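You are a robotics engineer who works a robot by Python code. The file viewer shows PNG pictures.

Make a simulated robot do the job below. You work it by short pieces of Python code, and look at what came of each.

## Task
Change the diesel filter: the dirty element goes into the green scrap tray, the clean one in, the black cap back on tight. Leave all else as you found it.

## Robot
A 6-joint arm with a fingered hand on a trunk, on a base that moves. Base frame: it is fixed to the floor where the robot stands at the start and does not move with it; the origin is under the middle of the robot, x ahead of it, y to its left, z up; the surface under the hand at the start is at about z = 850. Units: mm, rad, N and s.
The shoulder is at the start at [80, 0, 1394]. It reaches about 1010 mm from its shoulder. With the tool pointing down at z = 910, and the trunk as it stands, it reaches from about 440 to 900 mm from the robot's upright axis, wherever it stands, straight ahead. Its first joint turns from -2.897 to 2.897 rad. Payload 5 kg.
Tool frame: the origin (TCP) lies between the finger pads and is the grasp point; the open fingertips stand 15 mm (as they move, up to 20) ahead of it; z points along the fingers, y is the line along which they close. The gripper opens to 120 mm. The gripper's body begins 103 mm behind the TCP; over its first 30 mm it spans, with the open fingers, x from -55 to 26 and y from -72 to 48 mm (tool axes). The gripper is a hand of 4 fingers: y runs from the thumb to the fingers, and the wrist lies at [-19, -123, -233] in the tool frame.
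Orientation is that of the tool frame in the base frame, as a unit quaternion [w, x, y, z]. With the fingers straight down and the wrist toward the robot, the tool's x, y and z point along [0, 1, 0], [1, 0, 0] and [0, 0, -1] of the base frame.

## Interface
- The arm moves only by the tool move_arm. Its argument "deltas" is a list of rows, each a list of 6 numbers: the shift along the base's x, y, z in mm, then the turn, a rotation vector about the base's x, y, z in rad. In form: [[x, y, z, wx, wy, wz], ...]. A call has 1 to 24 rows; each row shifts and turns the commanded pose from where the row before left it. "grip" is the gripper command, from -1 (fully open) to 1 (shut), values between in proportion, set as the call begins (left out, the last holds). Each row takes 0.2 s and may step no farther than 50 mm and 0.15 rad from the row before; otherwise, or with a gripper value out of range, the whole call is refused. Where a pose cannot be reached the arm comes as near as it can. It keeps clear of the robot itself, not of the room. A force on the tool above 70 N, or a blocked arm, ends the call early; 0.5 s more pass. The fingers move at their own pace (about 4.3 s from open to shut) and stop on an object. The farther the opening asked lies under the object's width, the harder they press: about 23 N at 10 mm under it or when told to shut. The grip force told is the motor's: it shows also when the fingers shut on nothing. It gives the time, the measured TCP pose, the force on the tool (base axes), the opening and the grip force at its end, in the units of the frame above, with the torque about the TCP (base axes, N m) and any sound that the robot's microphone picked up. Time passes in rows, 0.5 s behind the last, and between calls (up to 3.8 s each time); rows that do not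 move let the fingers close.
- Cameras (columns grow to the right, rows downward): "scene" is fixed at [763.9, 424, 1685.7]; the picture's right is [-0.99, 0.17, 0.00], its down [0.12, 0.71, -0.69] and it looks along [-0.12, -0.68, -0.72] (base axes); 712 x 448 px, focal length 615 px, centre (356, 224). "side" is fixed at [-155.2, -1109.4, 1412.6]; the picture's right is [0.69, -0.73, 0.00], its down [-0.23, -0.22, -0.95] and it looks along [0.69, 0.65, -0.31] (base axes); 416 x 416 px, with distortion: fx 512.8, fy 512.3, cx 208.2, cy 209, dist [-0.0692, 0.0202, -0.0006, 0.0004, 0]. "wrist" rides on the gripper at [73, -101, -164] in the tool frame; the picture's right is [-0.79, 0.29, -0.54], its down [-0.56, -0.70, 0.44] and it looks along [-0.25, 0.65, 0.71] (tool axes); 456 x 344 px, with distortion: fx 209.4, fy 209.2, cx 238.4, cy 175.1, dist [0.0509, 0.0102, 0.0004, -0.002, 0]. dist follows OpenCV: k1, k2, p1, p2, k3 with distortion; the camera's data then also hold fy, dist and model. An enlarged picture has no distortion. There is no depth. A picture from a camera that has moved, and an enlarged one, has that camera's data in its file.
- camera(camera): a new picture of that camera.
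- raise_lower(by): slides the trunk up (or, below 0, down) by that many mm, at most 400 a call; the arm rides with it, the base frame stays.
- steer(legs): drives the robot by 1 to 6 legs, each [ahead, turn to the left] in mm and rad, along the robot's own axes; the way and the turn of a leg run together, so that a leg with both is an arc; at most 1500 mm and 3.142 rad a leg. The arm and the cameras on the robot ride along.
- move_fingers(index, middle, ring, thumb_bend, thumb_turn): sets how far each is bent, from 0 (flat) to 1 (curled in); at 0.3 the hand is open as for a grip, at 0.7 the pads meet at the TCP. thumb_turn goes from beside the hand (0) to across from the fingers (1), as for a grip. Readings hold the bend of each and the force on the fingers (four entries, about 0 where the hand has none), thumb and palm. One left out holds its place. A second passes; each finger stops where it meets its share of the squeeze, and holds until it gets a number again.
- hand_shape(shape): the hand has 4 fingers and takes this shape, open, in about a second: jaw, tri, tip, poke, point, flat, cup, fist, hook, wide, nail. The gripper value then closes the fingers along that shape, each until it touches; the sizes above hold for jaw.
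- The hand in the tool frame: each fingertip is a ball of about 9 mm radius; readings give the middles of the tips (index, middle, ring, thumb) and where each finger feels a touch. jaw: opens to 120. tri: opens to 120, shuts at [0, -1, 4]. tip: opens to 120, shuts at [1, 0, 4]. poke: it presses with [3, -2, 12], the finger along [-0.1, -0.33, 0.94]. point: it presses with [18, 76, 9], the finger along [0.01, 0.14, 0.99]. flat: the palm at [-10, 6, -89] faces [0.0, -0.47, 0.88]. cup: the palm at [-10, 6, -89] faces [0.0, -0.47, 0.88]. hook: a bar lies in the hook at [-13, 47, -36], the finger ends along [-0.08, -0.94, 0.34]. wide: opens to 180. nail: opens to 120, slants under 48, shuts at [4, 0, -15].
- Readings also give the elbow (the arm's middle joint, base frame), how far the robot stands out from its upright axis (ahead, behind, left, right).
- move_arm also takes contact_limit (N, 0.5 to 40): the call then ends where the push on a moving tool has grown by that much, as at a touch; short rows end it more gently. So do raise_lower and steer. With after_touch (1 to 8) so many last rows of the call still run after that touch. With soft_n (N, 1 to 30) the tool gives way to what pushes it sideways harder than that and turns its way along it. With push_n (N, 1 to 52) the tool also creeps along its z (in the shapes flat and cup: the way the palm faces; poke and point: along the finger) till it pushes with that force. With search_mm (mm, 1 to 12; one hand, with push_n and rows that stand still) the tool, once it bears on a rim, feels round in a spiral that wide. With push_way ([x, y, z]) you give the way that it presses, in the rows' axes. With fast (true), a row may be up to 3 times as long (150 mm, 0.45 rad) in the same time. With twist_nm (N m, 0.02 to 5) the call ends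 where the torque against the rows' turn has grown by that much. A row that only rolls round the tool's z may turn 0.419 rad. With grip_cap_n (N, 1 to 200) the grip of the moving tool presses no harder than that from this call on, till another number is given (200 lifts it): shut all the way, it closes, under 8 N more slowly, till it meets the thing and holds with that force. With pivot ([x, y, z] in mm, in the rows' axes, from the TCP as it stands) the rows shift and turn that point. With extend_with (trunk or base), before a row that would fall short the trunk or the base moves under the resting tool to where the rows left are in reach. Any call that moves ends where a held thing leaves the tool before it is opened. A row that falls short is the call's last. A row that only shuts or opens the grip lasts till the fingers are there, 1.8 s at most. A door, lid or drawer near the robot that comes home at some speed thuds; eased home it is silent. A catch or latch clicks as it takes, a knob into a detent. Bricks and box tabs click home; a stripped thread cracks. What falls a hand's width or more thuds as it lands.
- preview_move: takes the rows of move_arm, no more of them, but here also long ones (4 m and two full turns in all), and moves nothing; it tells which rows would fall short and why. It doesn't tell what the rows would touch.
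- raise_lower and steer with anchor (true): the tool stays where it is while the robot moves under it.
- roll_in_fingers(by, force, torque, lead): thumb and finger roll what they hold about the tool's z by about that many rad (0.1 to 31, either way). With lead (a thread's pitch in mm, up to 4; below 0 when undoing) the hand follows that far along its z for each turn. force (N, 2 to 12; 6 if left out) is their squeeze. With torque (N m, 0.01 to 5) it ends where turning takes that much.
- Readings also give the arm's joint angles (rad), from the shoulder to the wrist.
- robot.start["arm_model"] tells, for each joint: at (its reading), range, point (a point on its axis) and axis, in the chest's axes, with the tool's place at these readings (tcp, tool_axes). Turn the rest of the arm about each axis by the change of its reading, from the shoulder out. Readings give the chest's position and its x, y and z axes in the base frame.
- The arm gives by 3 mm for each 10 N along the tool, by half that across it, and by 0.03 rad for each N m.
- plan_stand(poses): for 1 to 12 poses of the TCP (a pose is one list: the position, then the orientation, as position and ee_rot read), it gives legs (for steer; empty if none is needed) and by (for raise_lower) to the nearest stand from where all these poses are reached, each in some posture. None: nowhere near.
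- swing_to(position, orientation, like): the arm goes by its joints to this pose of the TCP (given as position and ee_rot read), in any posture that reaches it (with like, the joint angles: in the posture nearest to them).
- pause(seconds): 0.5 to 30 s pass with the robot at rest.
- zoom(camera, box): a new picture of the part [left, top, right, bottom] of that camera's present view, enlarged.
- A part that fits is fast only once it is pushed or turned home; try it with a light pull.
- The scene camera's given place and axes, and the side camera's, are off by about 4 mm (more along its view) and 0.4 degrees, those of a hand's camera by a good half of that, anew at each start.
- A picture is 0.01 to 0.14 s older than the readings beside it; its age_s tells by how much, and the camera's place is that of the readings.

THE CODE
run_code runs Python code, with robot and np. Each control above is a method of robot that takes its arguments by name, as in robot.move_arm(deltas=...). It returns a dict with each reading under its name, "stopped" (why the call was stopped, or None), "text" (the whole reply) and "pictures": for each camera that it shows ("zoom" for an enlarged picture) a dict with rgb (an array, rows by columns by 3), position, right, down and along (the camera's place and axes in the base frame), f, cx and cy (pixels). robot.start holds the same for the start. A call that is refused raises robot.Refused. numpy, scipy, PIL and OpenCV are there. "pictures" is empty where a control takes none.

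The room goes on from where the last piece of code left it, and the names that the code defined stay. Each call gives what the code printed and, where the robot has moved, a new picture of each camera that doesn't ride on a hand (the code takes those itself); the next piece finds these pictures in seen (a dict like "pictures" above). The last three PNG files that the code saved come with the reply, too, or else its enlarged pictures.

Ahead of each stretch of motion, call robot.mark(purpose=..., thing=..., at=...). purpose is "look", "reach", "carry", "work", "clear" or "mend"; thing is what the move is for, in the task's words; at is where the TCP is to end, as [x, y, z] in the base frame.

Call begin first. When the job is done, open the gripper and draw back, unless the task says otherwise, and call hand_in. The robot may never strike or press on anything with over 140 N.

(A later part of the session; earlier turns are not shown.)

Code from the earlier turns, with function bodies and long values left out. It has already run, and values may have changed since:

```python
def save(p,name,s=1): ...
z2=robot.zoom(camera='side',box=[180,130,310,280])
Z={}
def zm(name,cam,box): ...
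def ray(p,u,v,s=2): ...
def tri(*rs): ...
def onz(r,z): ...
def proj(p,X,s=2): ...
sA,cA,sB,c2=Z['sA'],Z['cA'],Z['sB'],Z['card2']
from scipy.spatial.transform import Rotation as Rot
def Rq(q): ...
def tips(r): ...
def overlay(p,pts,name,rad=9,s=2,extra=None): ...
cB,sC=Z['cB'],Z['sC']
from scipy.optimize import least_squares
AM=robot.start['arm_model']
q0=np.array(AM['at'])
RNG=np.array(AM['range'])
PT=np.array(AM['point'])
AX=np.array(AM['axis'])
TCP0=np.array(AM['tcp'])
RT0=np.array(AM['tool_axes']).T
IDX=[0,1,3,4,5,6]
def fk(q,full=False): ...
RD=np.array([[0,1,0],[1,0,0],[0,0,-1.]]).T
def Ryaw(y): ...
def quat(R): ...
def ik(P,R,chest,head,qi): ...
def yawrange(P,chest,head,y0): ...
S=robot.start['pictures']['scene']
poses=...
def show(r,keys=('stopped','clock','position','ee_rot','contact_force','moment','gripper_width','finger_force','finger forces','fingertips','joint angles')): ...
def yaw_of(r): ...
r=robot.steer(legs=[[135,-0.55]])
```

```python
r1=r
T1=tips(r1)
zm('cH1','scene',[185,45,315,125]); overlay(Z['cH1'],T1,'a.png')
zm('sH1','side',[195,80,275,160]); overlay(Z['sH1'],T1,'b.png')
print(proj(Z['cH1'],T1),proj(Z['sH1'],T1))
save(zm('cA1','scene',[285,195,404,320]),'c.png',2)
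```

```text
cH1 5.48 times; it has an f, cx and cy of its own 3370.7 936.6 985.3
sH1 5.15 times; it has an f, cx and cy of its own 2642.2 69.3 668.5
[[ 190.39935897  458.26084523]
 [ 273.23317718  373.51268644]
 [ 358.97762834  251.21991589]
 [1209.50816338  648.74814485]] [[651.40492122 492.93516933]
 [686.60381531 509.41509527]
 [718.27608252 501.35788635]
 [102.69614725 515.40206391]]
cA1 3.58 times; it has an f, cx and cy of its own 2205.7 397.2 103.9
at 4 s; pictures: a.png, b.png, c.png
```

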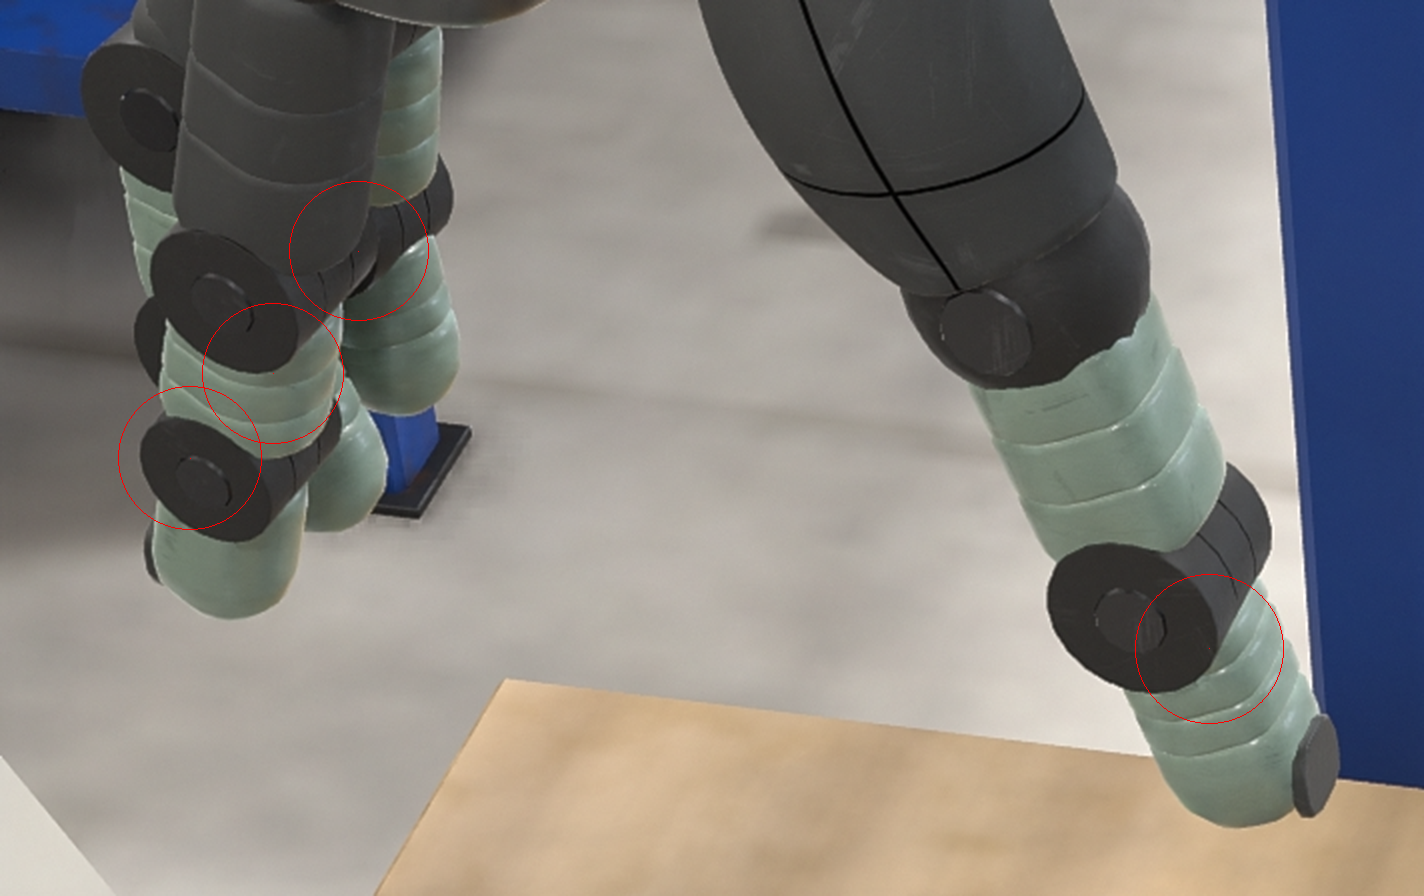

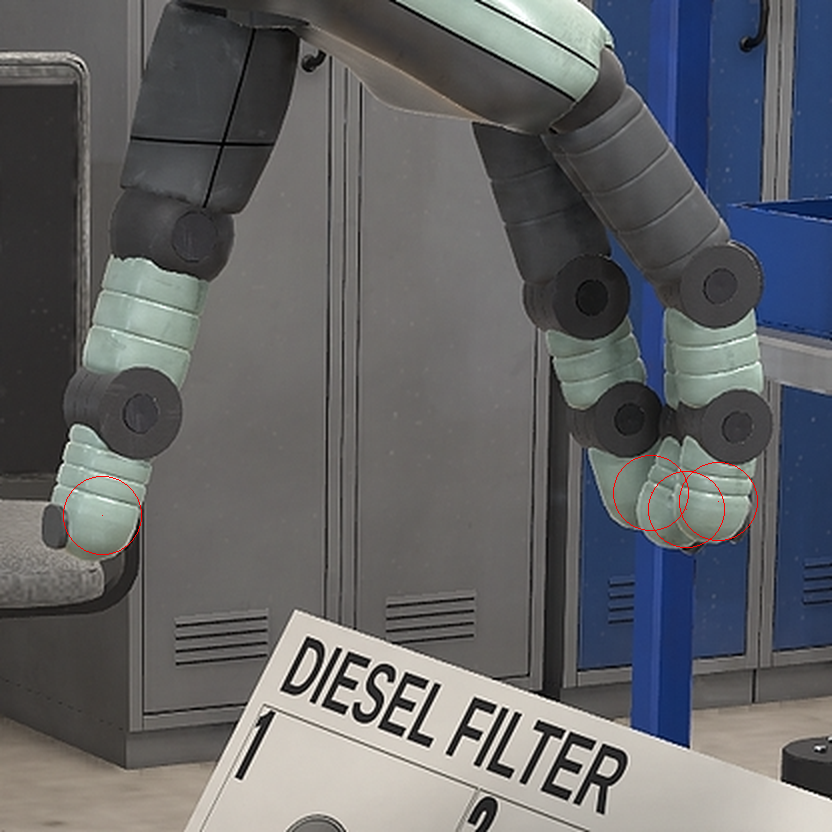

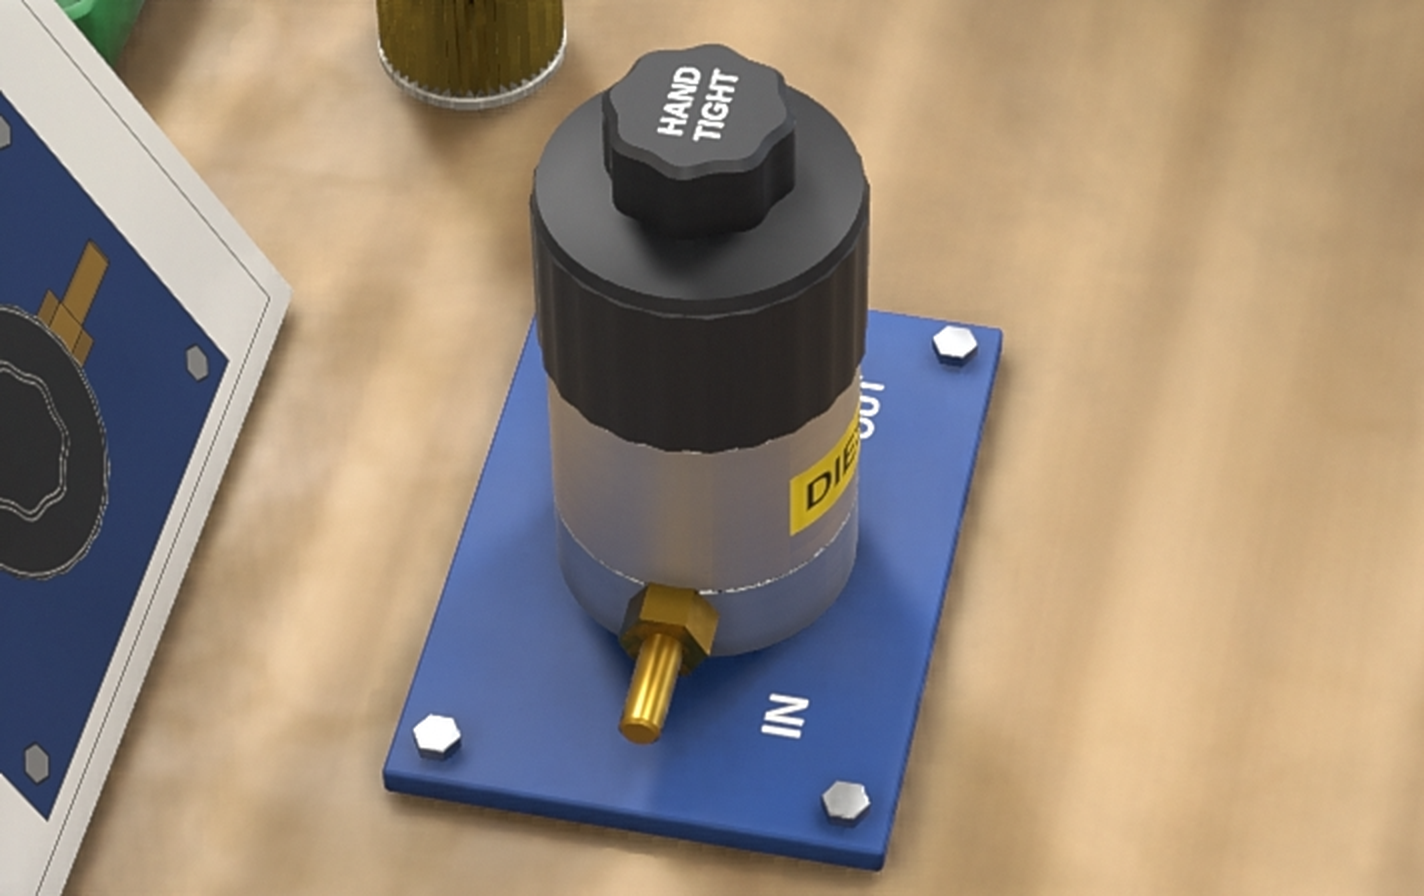

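```python
w=robot.camera(camera='wrist'); p=w['pictures']['wrist']; Z['w1']=p
save(p,'a.png',3)
```

```text
at 4 s; pictures: a.png
```

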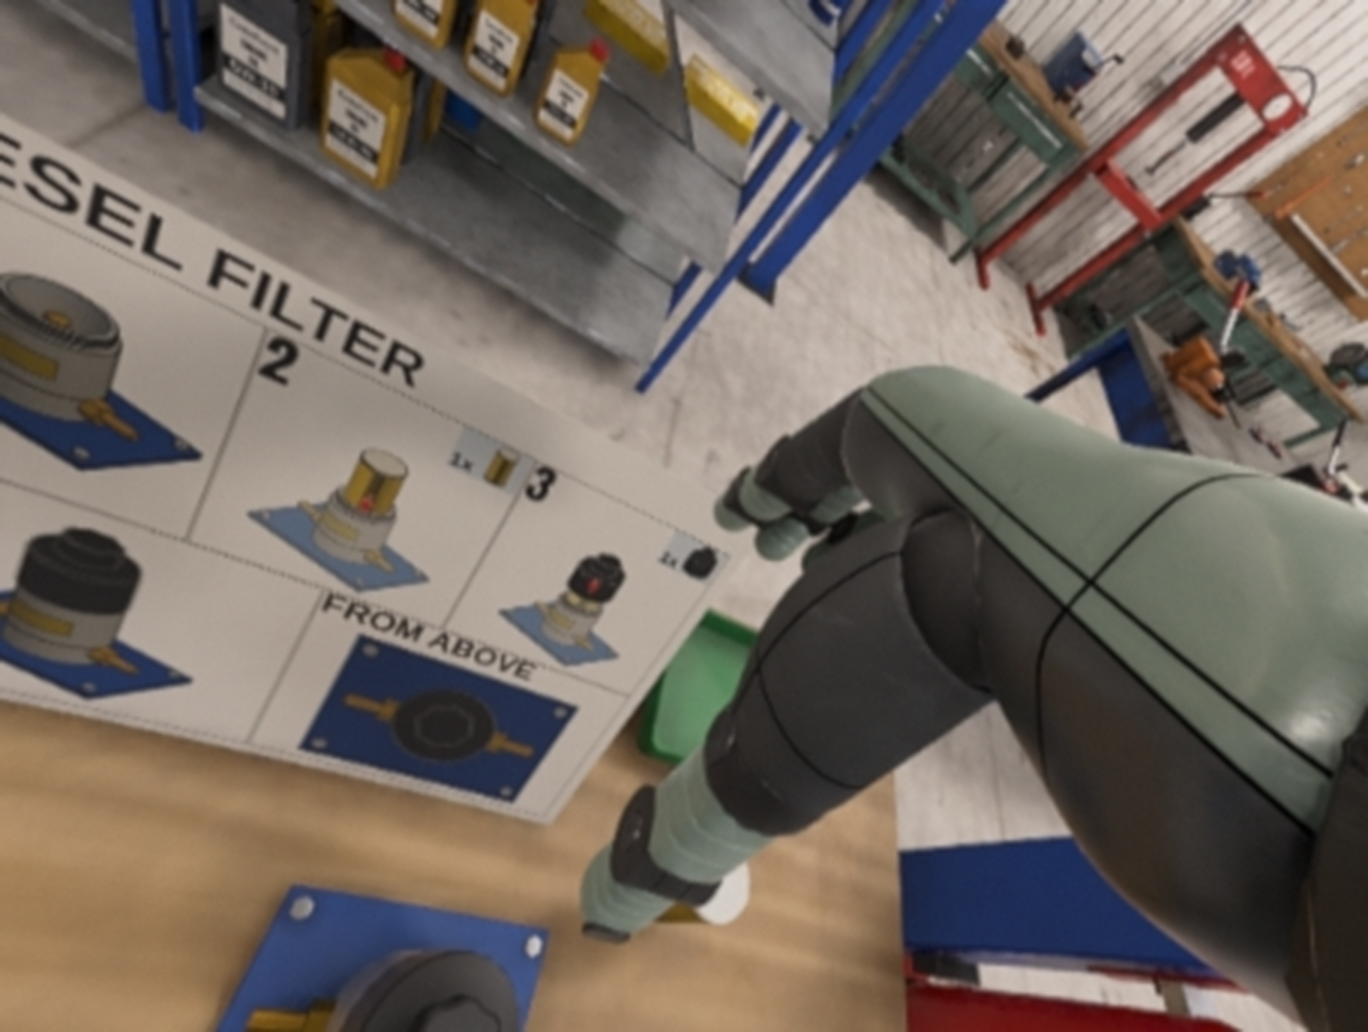

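```python
import cv2
# observations: (cam, picture, u, v, scale, point id or known xyz, sigma_mm)
T0=tips(robot.start)
OBS=[]
def ob(cam,pic,u,v,X,sg=.7,s=2): OBS.append((cam,pic,u,v,s,X,sg))
for uv,X in zip([(229,548),(318,462),(392,345),(1236,752)],T1): ob('scene',Z['cH1'],*uv,X,1.5)
for uv,X in zip([(637,491),(675,510),(713,503),(98,520)],T1): ob('side',Z['sH1'],*uv,X,1.5)
ob('scene',Z['cH'],252,692,T0[0],2);ob('scene',Z['cH'],1255,486,T0[3],2)
for uv,X in zip([(562,588),(606,601),(651,596),(222,654)],T0): ob('side',Z['sH'],*uv,X,2)
cA1=Z['cA1']
ob('side',sA,334,104,'knob');ob('scene',cA,697,146,'knob')
ob('side',sA,284,755,'b2');ob('scene',cA1,955,342,'b2')
ob('side',sA,74,540,'b1');ob('scene',cA1,846,798,'b1')
ob('side',sA,625,680,'b3');ob('scene',cA1,436,733,'b4')
ob('side',sB,259,207,'el');ob('scene',cB,1096,394,'el')
ob('side',sC,118,329,'l1');ob('scene',cB,660,594,'l1')
ob('side',sC,308,456,'l2');ob('scene',cB,792,316,'l2')
ob('side',sA,265,795,'pc',1);ob('scene',cA1,1002,330,'pc',1)
ob('side',sA,26,545,'pc2',1);ob('scene',cA1,884,855,'pc2',1)
ob('side',Z['sH1'],296,610,'ct',1.5);ob('scene',c2,124,701,'ct',1.5)
def und(p,u,v,s):
    K=np.array([[p['f'],0,p['cx']],[0,p.get('fy',p['f']),p['cy']],[0,0,1]])
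    x=cv2.undistortPoints(np.array([[[(u+.5)/s-.5,(v+.5)/s-.5]]],float),K,np.array(p.get('dist',np.zeros(5)),float))[0,0]
    return x
ob('wrist',Z['w1'],302,907,'b4',1.2,3);ob('wrist',Z['w1'],534,944,'b3',1.2,3)
PTS=dict(knob=[671,-265,1001],b2=[600,-315,858],b1=[650,-187,858],b3=[690,-355,858],b4=[740,-215,858],el=[707,-460,938],l1=[793,-490,873],l2=[761,-573,873],pc=[586,-322,855],pc2=[640,-170,855],ct=[1050,-31,1111])
CAMS=['scene','side','wrist']
def corr(p,cam,c):
    A=np.array([p['right'],p['down'],p['along']]).T
    q=dict(p); A2=A@Rot.from_rotvec(c[3:]).as_matrix()
    q['position']=np.array(p['position'])+A@c[:3]; q['right'],q['down'],q['along']=A2.T
    return q
def bundle():
    names=list(PTS)
    def res(x):
        C={k:x[6*i:6*i+6] for i,k in enumerate(CAMS)};P=dict(zip(names,x[18:].reshape(-1,3)))
        out=[]
        for k in CAMS: out+=list(C[k]/(np.array([4,4,7,.007,.007,.007])*(.6 if k=='wrist' else 1)))
        for cam,pic,u,v,s,X,sg in OBS:
            q=corr(pic,cam,C[cam]);X=P[X] if isinstance(X,str) else X
            d=X-q['position'];z=d@q['along'];n=und(pic,u,v,s)
            out+=[(d@q['right']-n[0]*z)/sg,(d@q['down']-n[1]*z)/sg]
        for k in('b2','b3','b4'): out.append((P[k][2]-P['b1'][2])/.1)
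        out+=list((P['b1']+P['b3']-P['b2']-P['b4'])[:2]/.3)
        out+=list(((P['b1']+P['b3'])/2-P['knob'])[:2]/.5)
        out+=[(P['l1'][2]-P['l2'][2])/.1,(P['pc'][2]-P['pc2'][2])/.1,(P['pc'][2]-857)/4]
        return np.array(out)
    s=least_squares(res,np.r_[np.zeros(18),np.array([PTS[k] for k in names],float).ravel()],x_scale='jac')
    C={k:s.x[6*i:6*i+6] for i,k in enumerate(CAMS)};P=dict(zip(names,s.x[18:].reshape(-1,3)))
    return C,P,s
CC,PP,s=bundle()
np.set_printoptions(suppress=True,precision=4,linewidth=150)
print(CC);print({k:v.round(1).tolist() for k,v in PP.items()});print(s.fun.round(1))
```

```text
{'scene': array([-0.1273, -4.7398,  2.0767,  0.0094, -0.0037, -0.0058]), 'side': array([0.211 , 0.0691, 2.6266, 0.0008, 0.0015, 0.0018]), 'wrist': array([ 0.7336,  1.8654, -2.7459, -0.0033,  0.0006, -0.0014])}
{'knob': [669.9, -274.7, 1007.5], 'b2': [598.1, -326.3, 862.5], 'b1': [649.9, -189.0, 862.5], 'b3': [689.9, -360.5, 862.5], 'b4': [741.8, -223.2, 862.5], 'el': [706.1, -467.8, 945.1], 'l1': [792.5, -497.4, 881.0], 'l2': [760.8, -580.2, 881.0], 'pc': [584.8, -332.5, 858.4], 'pc2': [643.8, -174.8, 858.4], 'ct': [1051.5, -38.2, 1115.8]}
[-0.  -1.2  0.3  1.3 -0.5 -0.8  0.1  0.   0.4  0.1  0.2  0.3  0.3  0.8 -0.7 -0.8  0.2 -0.3 -0.3  0.2 -0.7  0.3  0.3 -0.1  0.5 -0.4  0.8  0.6  0.3
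  0.2 -0.7 -0.  -0.9 -0.3 -0.  -0.5 -0.3 -1.   0.4  0.6  0.1  0.1 -0.8 -0.3 -0.3 -0.6  0.3 -0.1  0.1  0.2  0.1 -0.   0.2  0.1  0.3  0.1  0.2  0.2
  0.2 -0.3  0.   0.1  0.1 -0.1  0.1  0.1  0.2  0.   0.1  0.3 -0.5  0.2 -0.4 -0.6 -0.2 -0.  -0.2 -0.2 -0.2  0.2 -0.2 -0.   0.1 -0.1  0.1  0.1  0.1
  0.   0.1  0.3  0.  -0.   0.  -0.   0.   0.1 -0.   0.  -0.   0.4]
at 4 s; pictures: none, as the robot has not moved
```

```python
def cp(p,cam): return corr(p,cam,CC[cam])
def circ(c,z,r,n=60):
    t=np.linspace(0,2*np.pi,n);return np.c_[c[0]+r*np.cos(t),c[1]+r*np.sin(t),np.full(n,z)]
H=np.array([669.9,-274.7]);E=np.array([706.1,-467.8])
L=[circ(H,1005,21),circ(H,986,21),circ(H,983,38.5),circ(H,937,38.5),circ(H,858.4,37),circ(H,882,37)]
overlay(cp(sA,'side'),[],'a.png',extra=L);overlay(cp(cA1,'scene'),[],'b.png',extra=L)
overlay(cp(sB,'side'),[],'c.png',extra=[circ(E,945,26),circ(E,850,26)])
```

```text
at 4 s; pictures: a.png, b.png, c.png
```

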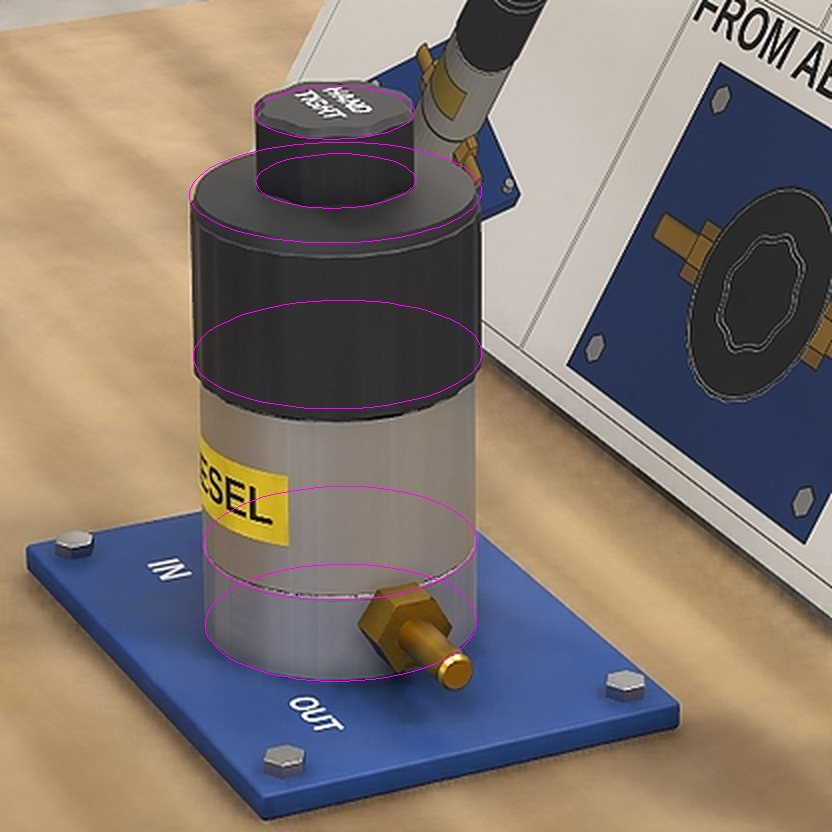

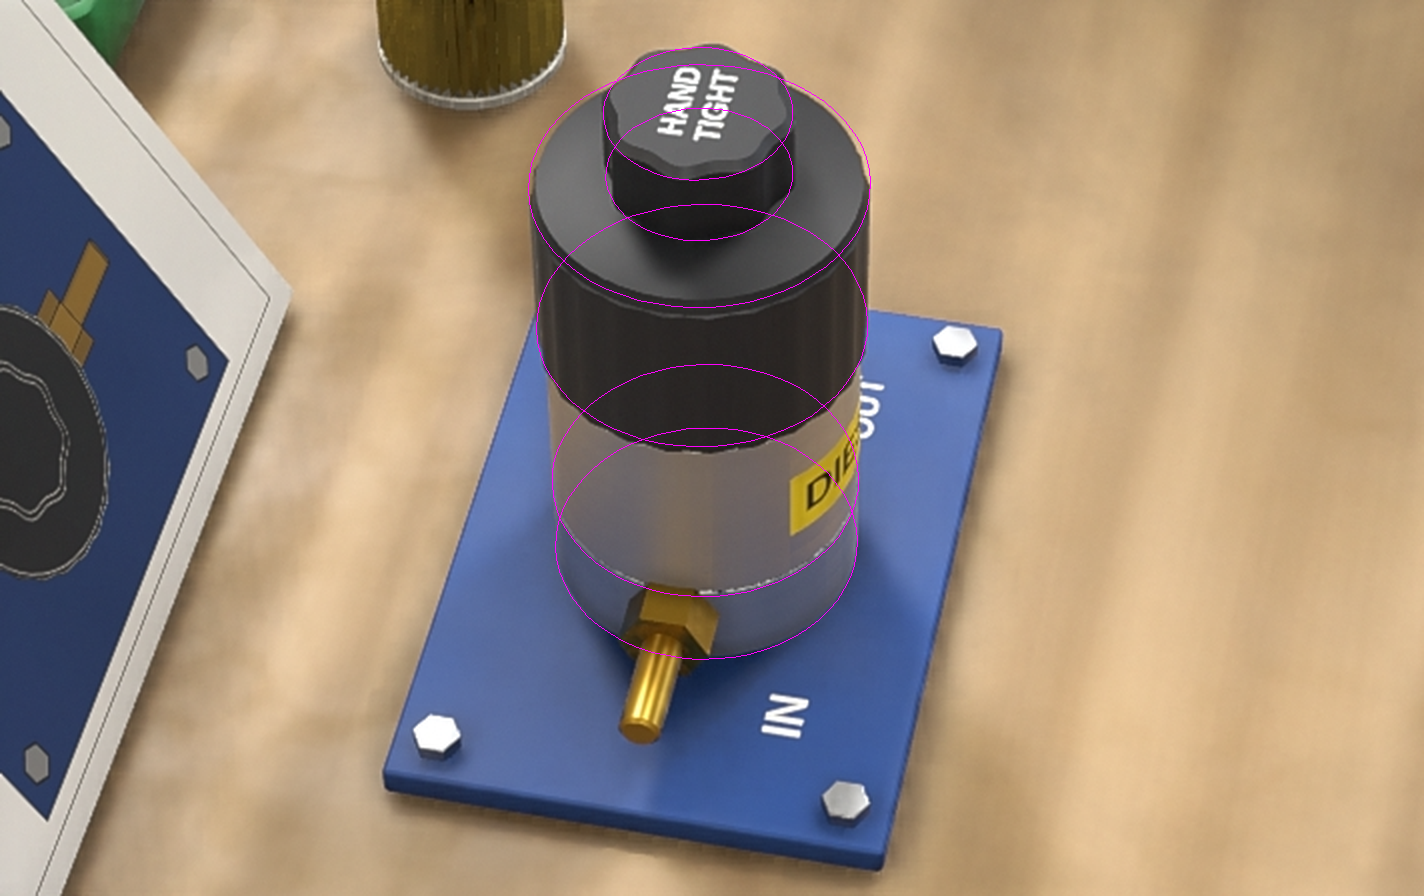

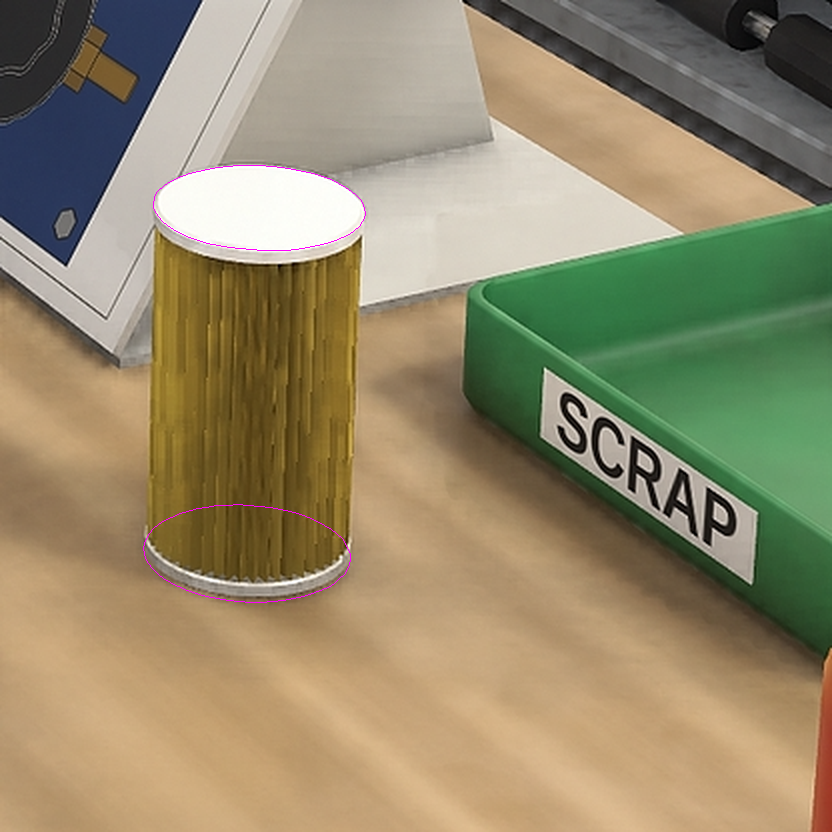

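```python
robot.mark(purpose='reach',thing='black cap',at=[670,-274.7,965])
r=robot.hand_shape(shape='tri'); print(r['text'])
CH=np.array(r['chest position']);HD=-0.5465
for z in (965,1000,1030,1060): print(z,yawrange([670,-274.7,z],CH,HD,-.4))
```

```text
clock: 4.8
position: [788.8, -300.2, 1211.7]
ee_rot: [0.0, 0.872, 0.49, 0.0]
contact_force: [1.0, 0.5, 0.2]
moment: [-0.01, 0.01, 0.01]
gripper_width: 118.6
finger_force: 0.0
shape: tri
bend: [0.31, 0.3, 0.94, 0.3, 0.97]
finger forces: [0.1, 0.0, 0.0, 0.0, 0.1, 0.0]
fingertips: [[11.3, 68.2, 3.8], [-11.3, 69.7, 5.2], [-33.2, -8.6, -63.0], [-0.3, -70.3, 2.3]]
joint angles: [-0.194, 0.672, 0.0, 1.854, -0.122, -1.887, 0.117]
elbow: [460.4, -175.4, 1188.9]
trunk travel left (down, up): [-763.0, 77.0]
robot x, y, heading: [127.0, -37.6, -0.547]
stands out: [797.0, 296.0, 338.0, 338.0]
chest position: [124.5, -34.4, 1483.2]
chest axes: [[0.8545, -0.5195, -0.0001], [0.5195, 0.8545, 0.0], [0.0001, -0.0001, 1.0]]
965 [(-1.5, [-0.4, 0.34, 0.0, 1.59, -0.7, -1.97, 1.48]), (1.7, [0.06, 0.49, 0.0, 1.35, 0.67, -1.99, -1.67])]
1000 [(-1.4, [-0.39, 0.34, 0.0, 1.71, -0.72, -1.99, 1.33]), (1.5, [0.08, 0.46, 0.0, 1.52, 0.71, -1.98, -1.44])]
1030 [(-1.3, [-0.39, 0.34, 0.0, 1.8, -0.72, -2.0, 1.19]), (1.4, [0.09, 0.45, 0.0, 1.62, 0.72, -2.0, -1.3])]
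1060 [(-1.1, [-0.38, 0.33, 0.0, 1.92, -0.69, -1.97, 0.96]), (1.2, [0.09, 0.43, 0.0, 1.75, 0.71, -1.98, -1.08])]
at 5 s; pictures: scene, side
```

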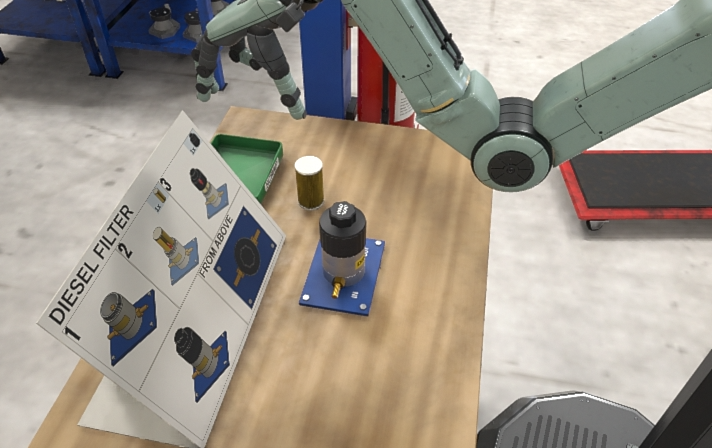

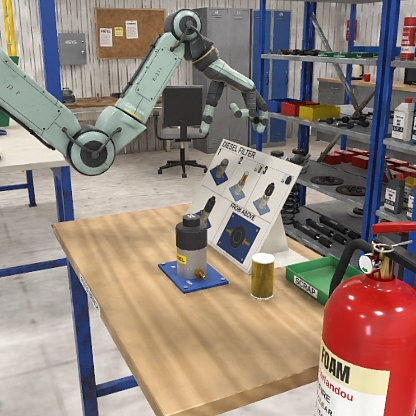

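```python
from scipy.interpolate import PchipInterpolator
CMD=np.array([788.5,-299.3,1211.3,-0.5467])
def path(wps,start=None,step=30,astep=.13,nmin=3,ease=True):
    W=np.array([CMD if start is None else start]+[list(w) for w in wps],float)
    seg=np.maximum(np.linalg.norm(np.diff(W[:,:3],axis=0),axis=1)/step,np.abs(np.diff(W[:,3]))/astep)+1e-6
    s=np.r_[0,np.cumsum(seg)];f=PchipInterpolator(s,W)
    n=max(nmin,int(np.ceil(s[-1]+(1 if ease else 0))))
    while True:
        w=np.ones(n)
        if ease and n>2: w[0]=w[-1]=.5
        P=f(np.r_[0,np.cumsum(w)]/w.sum()*s[-1]);D=np.diff(P,axis=0)
        if np.linalg.norm(D[:,:3],axis=1).max()<49 and np.abs(D[:,3]).max()<max(.149,astep+1e-6):break
        n+=1
    return [[float(d[0]),float(d[1]),float(d[2]),0,0,float(d[3])] for d in D]
LOG=[]
def brief(r):
    print('t',r['clock'],'stop',r['stopped'],'pos',r['position'],'yaw %.3f'%yaw_of(r),'cmd',CMD.round(3).tolist(),'\n  F',r['contact_force'],'M',r['moment'],'w',r['gripper_width'],'ff',r['finger_force'],r['finger forces'],'\n  tips',r['fingertips'])
    for l in r['text'].split('\n'):
        if l.split(':')[0] not in ('clock','position','ee_rot','contact_force','moment','gripper_width','finger_force','shape','bend','finger forces','fingertips','joint angles','elbow','trunk travel left (down, up)','robot x, y, heading','stands out','chest position','chest axes'): print('  |',l)
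def run(rows,**kw):
    global CMD,r
    r=robot.move_arm(deltas=rows,**kw)
    A=np.array(rows).sum(0);new=CMD+np.r_[A[:3],A[5]]
    if r['stopped'] or any(k in kw for k in('push_n','soft_n')):
        y=yaw_of(r); y+=2*np.pi*round(((CMD[3]+new[3])/2-y)/(2*np.pi)); CMD=np.r_[r['position'],y]
    else: CMD=new
    LOG.append((CMD.copy(),r));brief(r);return r
def gv(w): return float(1-2*w/120)
Z0=[0,0,0,0,0,0]
rows=path([[700,-281,1110,-1.2],[670,-274.7,1035,-1.6]],step=25)
print(len(rows),robot.preview_move(deltas=rows)['text'])
pv=robot.preview_move(deltas=rows+[[0,0,-70,0,0,-.25],[0,0,0,0,0,1.5],[0,0,0,0,0,1.55]]);print(pv['text'])
```

```text
10 every row is in reach
fingertips at the last pose, as now bent (base frame): [[679.0, -344.0, 1030.0], [657.0, -344.0, 1029.0], [638.0, -267.0, 1097.0], [672.0, -206.0, 1032.0]]
every row is in reach
fingertips at the last pose, as now bent (base frame): [[685.0, -208.0, 960.0], [706.0, -215.0, 959.0], [698.0, -295.0, 1027.0], [645.0, -341.0, 962.0]]
at 5 s; pictures: scene, side
```

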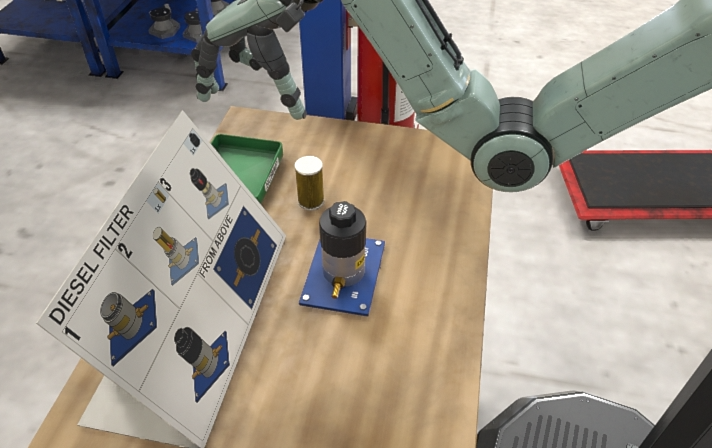

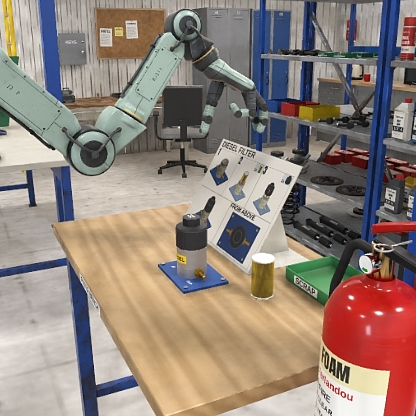

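```python
rows=path([[700,-281,1110,-1.2],[670,-274.7,1030,-1.6],[670,-274.7,966,-1.85]],step=25)
r=run(rows,grip=gv(106))
r2=r;T2=tips(r)
zm('cH2','scene',[280,180,410,280]); overlay(cp(Z['cH2'],'scene'),T2,'a.png')
zm('sH2','side',[150,175,240,265]); overlay(cp(Z['sH2'],'side'),T2,'b.png')
w=robot.camera(camera='wrist'); Z['w2']=w['pictures']['wrist']; save(Z['w2'],'c.png',3)
print(r['trunk travel left (down, up)'],r['joint angles'])
```

```text
t 7.9 stop None pos [670.6, -275.2, 964.3] yaw -1.850 cmd [670.0, -274.7, 966.0, -1.85] 
  F [-0.6, -0.9, 0.1] M [0.01, -0.01, 0.0] w 106.7 ff 0.1 [0.0, 0.1, 0.1, 0.0, 0.1, 0.0] 
  tips [[10.9, 62.0, 5.2], [-10.8, 62.1, 5.6], [-33.4, -7.6, -65.7], [-0.1, -64.2, 3.1]]
  | joints allow a turn about the tool's z of: [0.0, -3.142]
cH2 4.48 times; it has an f, cx and cy of its own 2757.1 405.3 197.1
sH2 4.61 times; it has an f, cx and cy of its own 2364.2 268.8 157.1
[-763.0, 77.0] [-0.393, 0.325, 0.0, 1.62, -0.693, -1.939, 1.438]
at 8 s; pictures: scene, side, a.png, b.png, c.png
```

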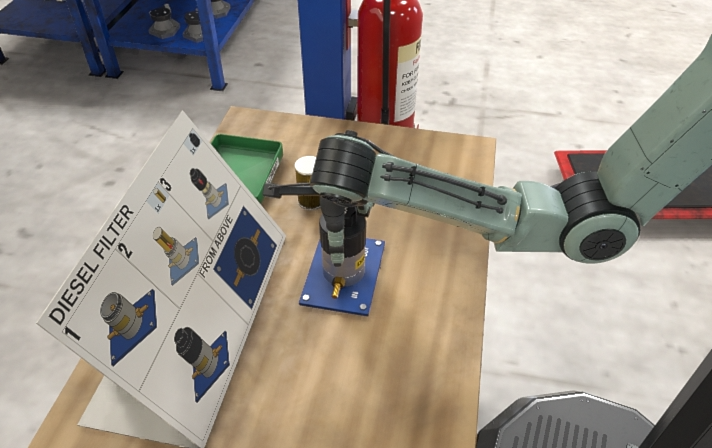

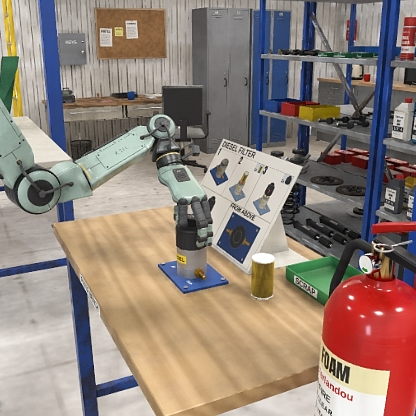

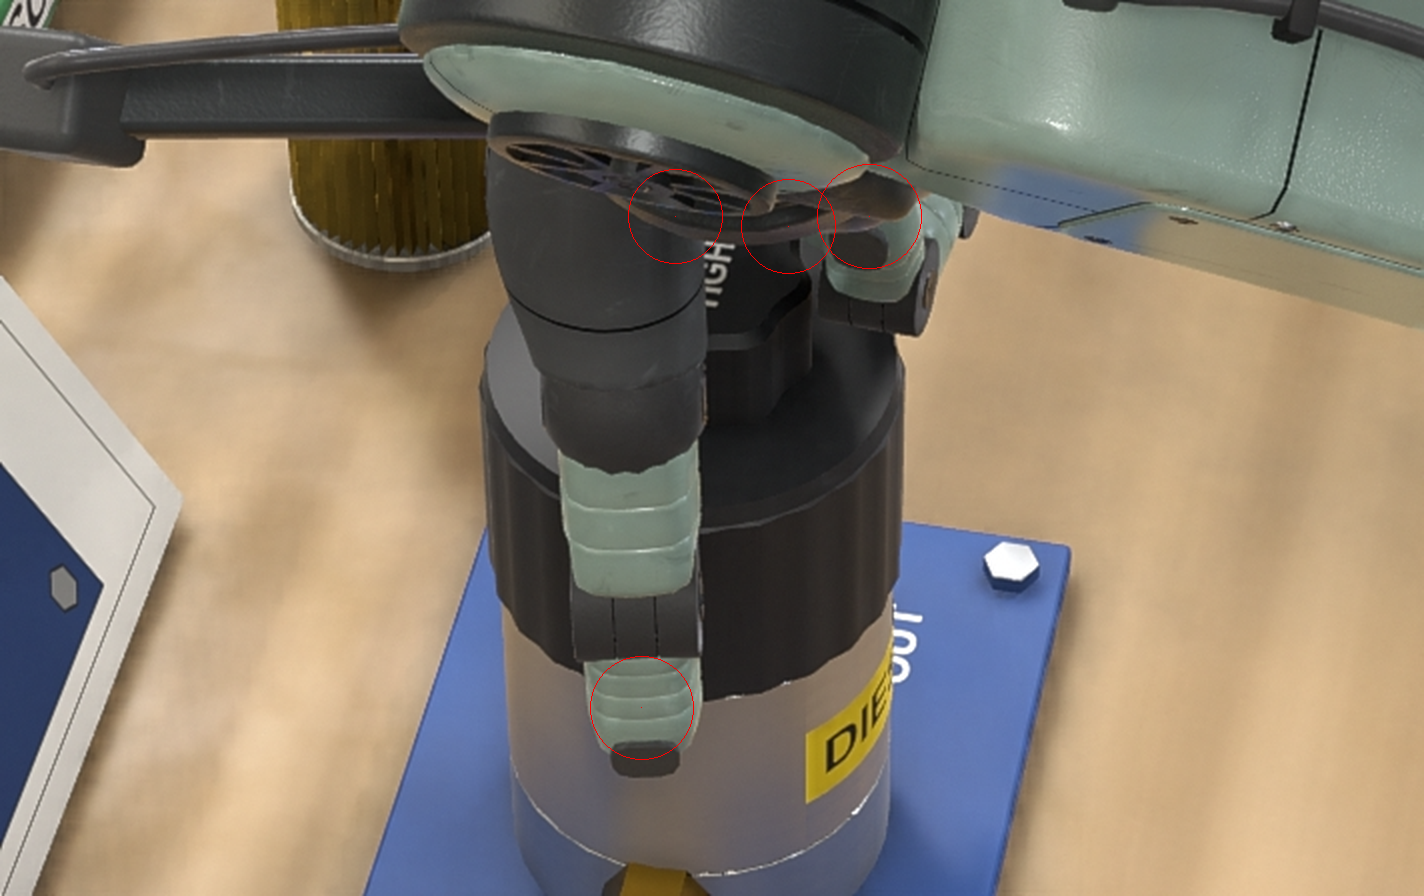

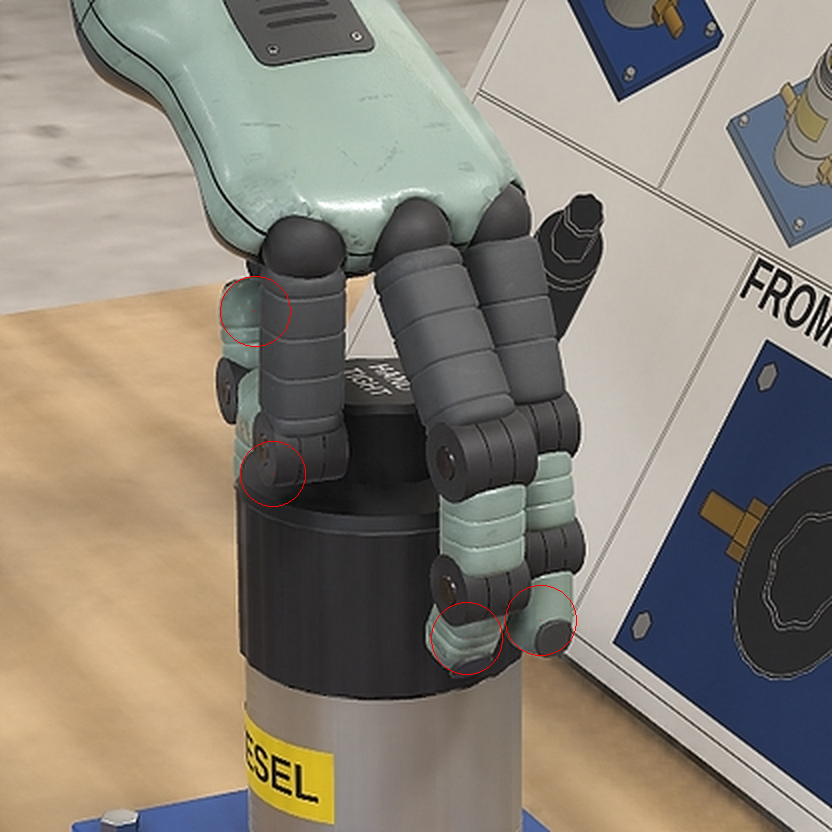

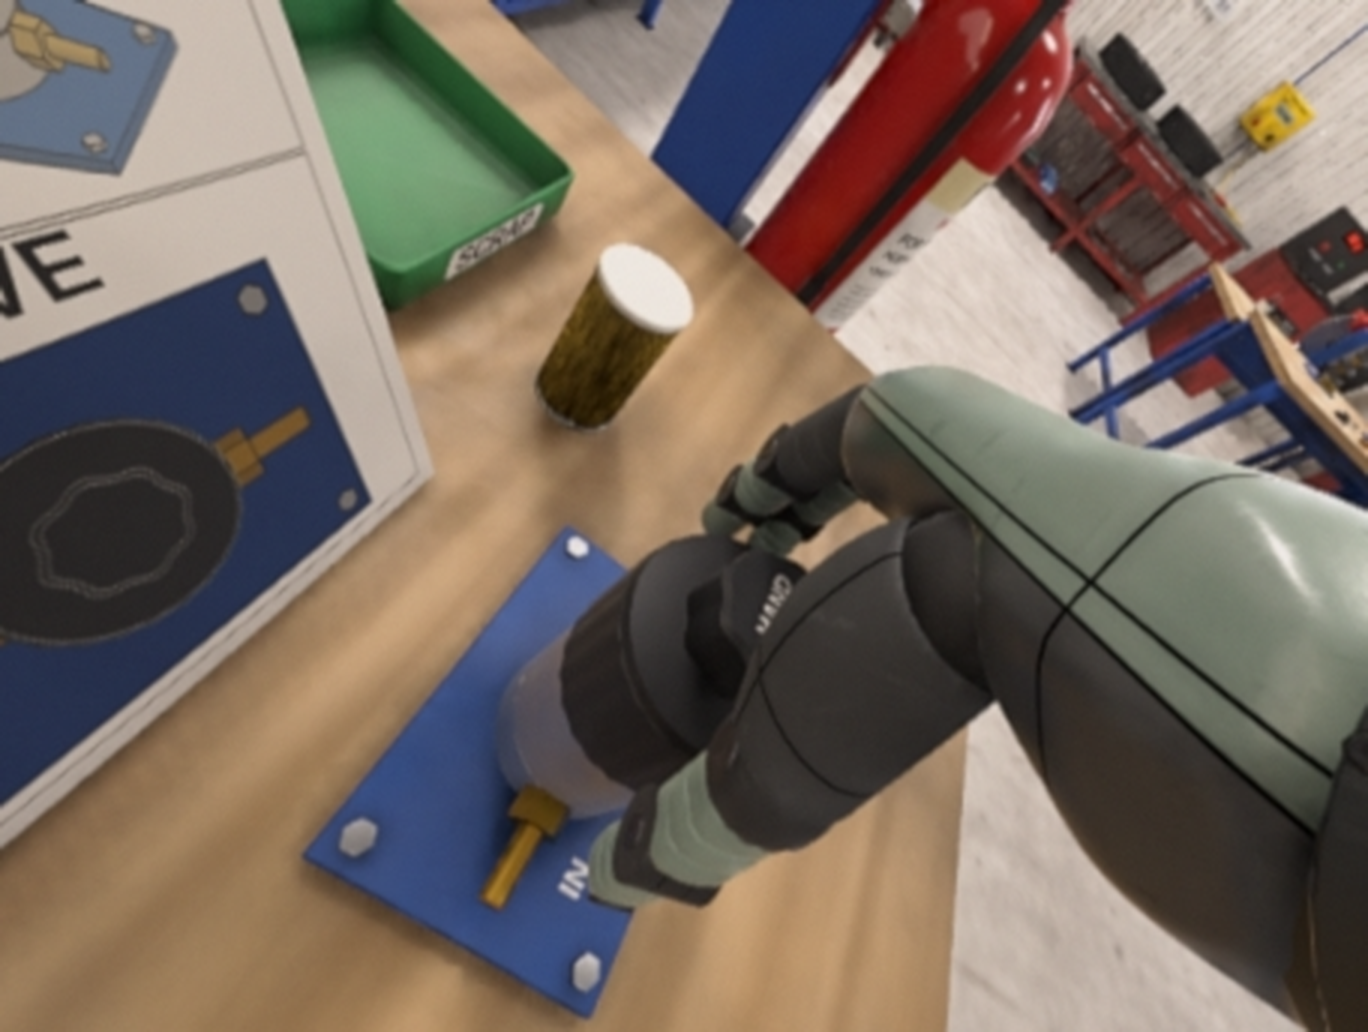

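```python
r=run([Z0],grip=gv(55))
print(r['text'])
def centre(r):
    t=np.array(r['fingertips'])[[0,1,3],:2]
    A=2*(t[1:]-t[0]);b=(t[1:]**2).sum(1)-(t[0]**2).sum();c=np.linalg.solve(A,b)
    return c,np.linalg.norm(t[0]-c),np.array(r['position'])+Rq(r['ee_rot']).apply([c[0],c[1],0])
print(centre(r))
```

```text
t 9.6 stop None pos [670.4, -275.0, 964.2] yaw -1.848 cmd [670.0, -274.7, 966.0, -1.85] 
  F [-0.6, 0.3, 0.4] M [0.0, 0.03, 0.01] w 64.8 ff 22.9 [9.5, 12.2, 0.0, 0.0, 22.2, 0.1] 
  tips [[10.8, 42.2, 4.9], [-11.5, 42.3, 5.5], [-33.2, -8.1, -72.6], [0.4, -44.1, 4.0]]
  | mean force: [-0.25, 0.16, -0.18]
  | touch: [[9.9, 36.4, 4.8], [-9.2, 36.1, 4.4], -, [0.6, -37.4, 3.5]]
  | joints allow a turn about the tool's z of: [0.0, -3.142]
clock: 9.6
position: [670.4, -275.0, 964.2]
ee_rot: [0.0, 0.99, -0.138, 0.0]
contact_force: [-0.6, 0.3, 0.4]
mean force: [-0.25, 0.16, -0.18]
moment: [0.0, 0.03, 0.01]
gripper_width: 64.8
finger_force: 22.9
shape: tri
bend: [0.48, 0.48, 0.99, 0.49, 1.0]
finger forces: [9.5, 12.2, 0.0, 0.0, 22.2, 0.1]
fingertips: [[10.8, 42.2, 4.9], [-11.5, 42.3, 5.5], [-33.2, -8.1, -72.6], [0.4, -44.1, 4.0]]
touch: [[9.9, 36.4, 4.8], [-9.2, 36.1, 4.4], -, [0.6, -37.4, 3.5]]
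joint angles: [-0.393, 0.323, 0.0, 1.62, -0.693, -1.939, 1.436]
elbow: [358.8, -102.1, 1111.8]
joints allow a turn about the tool's z of: [0.0, -3.142]
trunk travel left (down, up): [-763.0, 77.0]
robot x, y, heading: [127.0, -37.6, -0.547]
stands out: [648.0, 296.0, 338.0, 338.0]
chest position: [124.3, -34.3, 1483.2]
chest axes: [[0.8545, -0.5195, 0.0], [0.5195, 0.8545, 0.0], [0.0, 0.0, 1.0]]
(array([-0.5404, -0.21  ]), np.float64(43.900052693229874), array([ 669.9376, -274.6502,  964.2   ]))
at 10 s; pictures: scene, side
```

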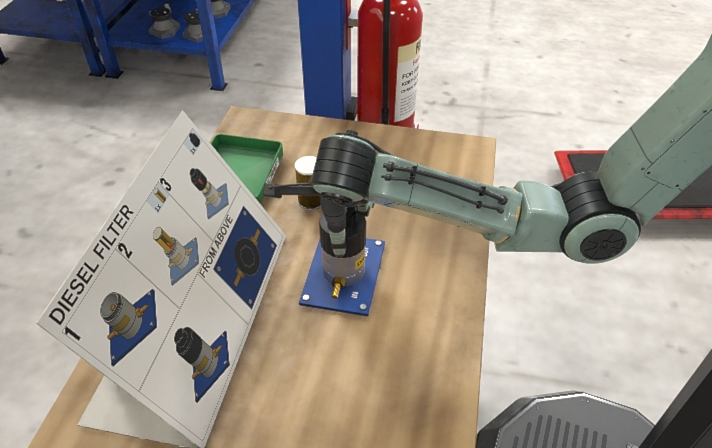

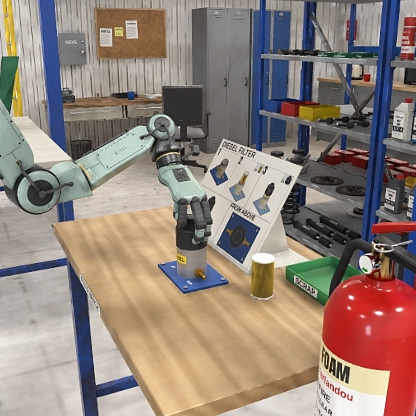

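```python
robot.mark(purpose='work',thing='black cap',at=[670,-274.7,967])
r=run([[0,0,0,0,0,.05],[0,0,0,0,0,.07],[0,0,0,0,0,.08]],twist_nm=2.5)
save(zm('t','side',[150,175,240,265]),'a.png',2)
save(robot.camera(camera='wrist')['pictures']['wrist'],'b.png',3)
```

```text
t 10.5 stop None pos [667.8, -275.6, 964.5] yaw -1.667 cmd [670.0, -274.7, 966.0, -1.65] 
  F [-3.3, 0.5, 0.2] M [-0.03, 0.04, -0.44] w 64.3 ff 22.0 [10.2, 12.4, 0.0, 0.1, 21.1, 0.0] 
  tips [[10.2, 42.9, 4.9], [-12.0, 41.1, 4.1], [-33.2, -5.0, -77.3], [3.8, -42.8, 3.7]]
  | touch: [[10.8, 37.1, 5.6], [-9.8, 36.1, 4.6], -, [6.0, -37.2, 4.0]]
  | joints allow a turn about the tool's z of: [0.349, -2.967]
t 4.61 times; it has an f, cx and cy of its own 2364.2 268.8 157.1
at 10 s; pictures: scene, side, a.png, b.png
```

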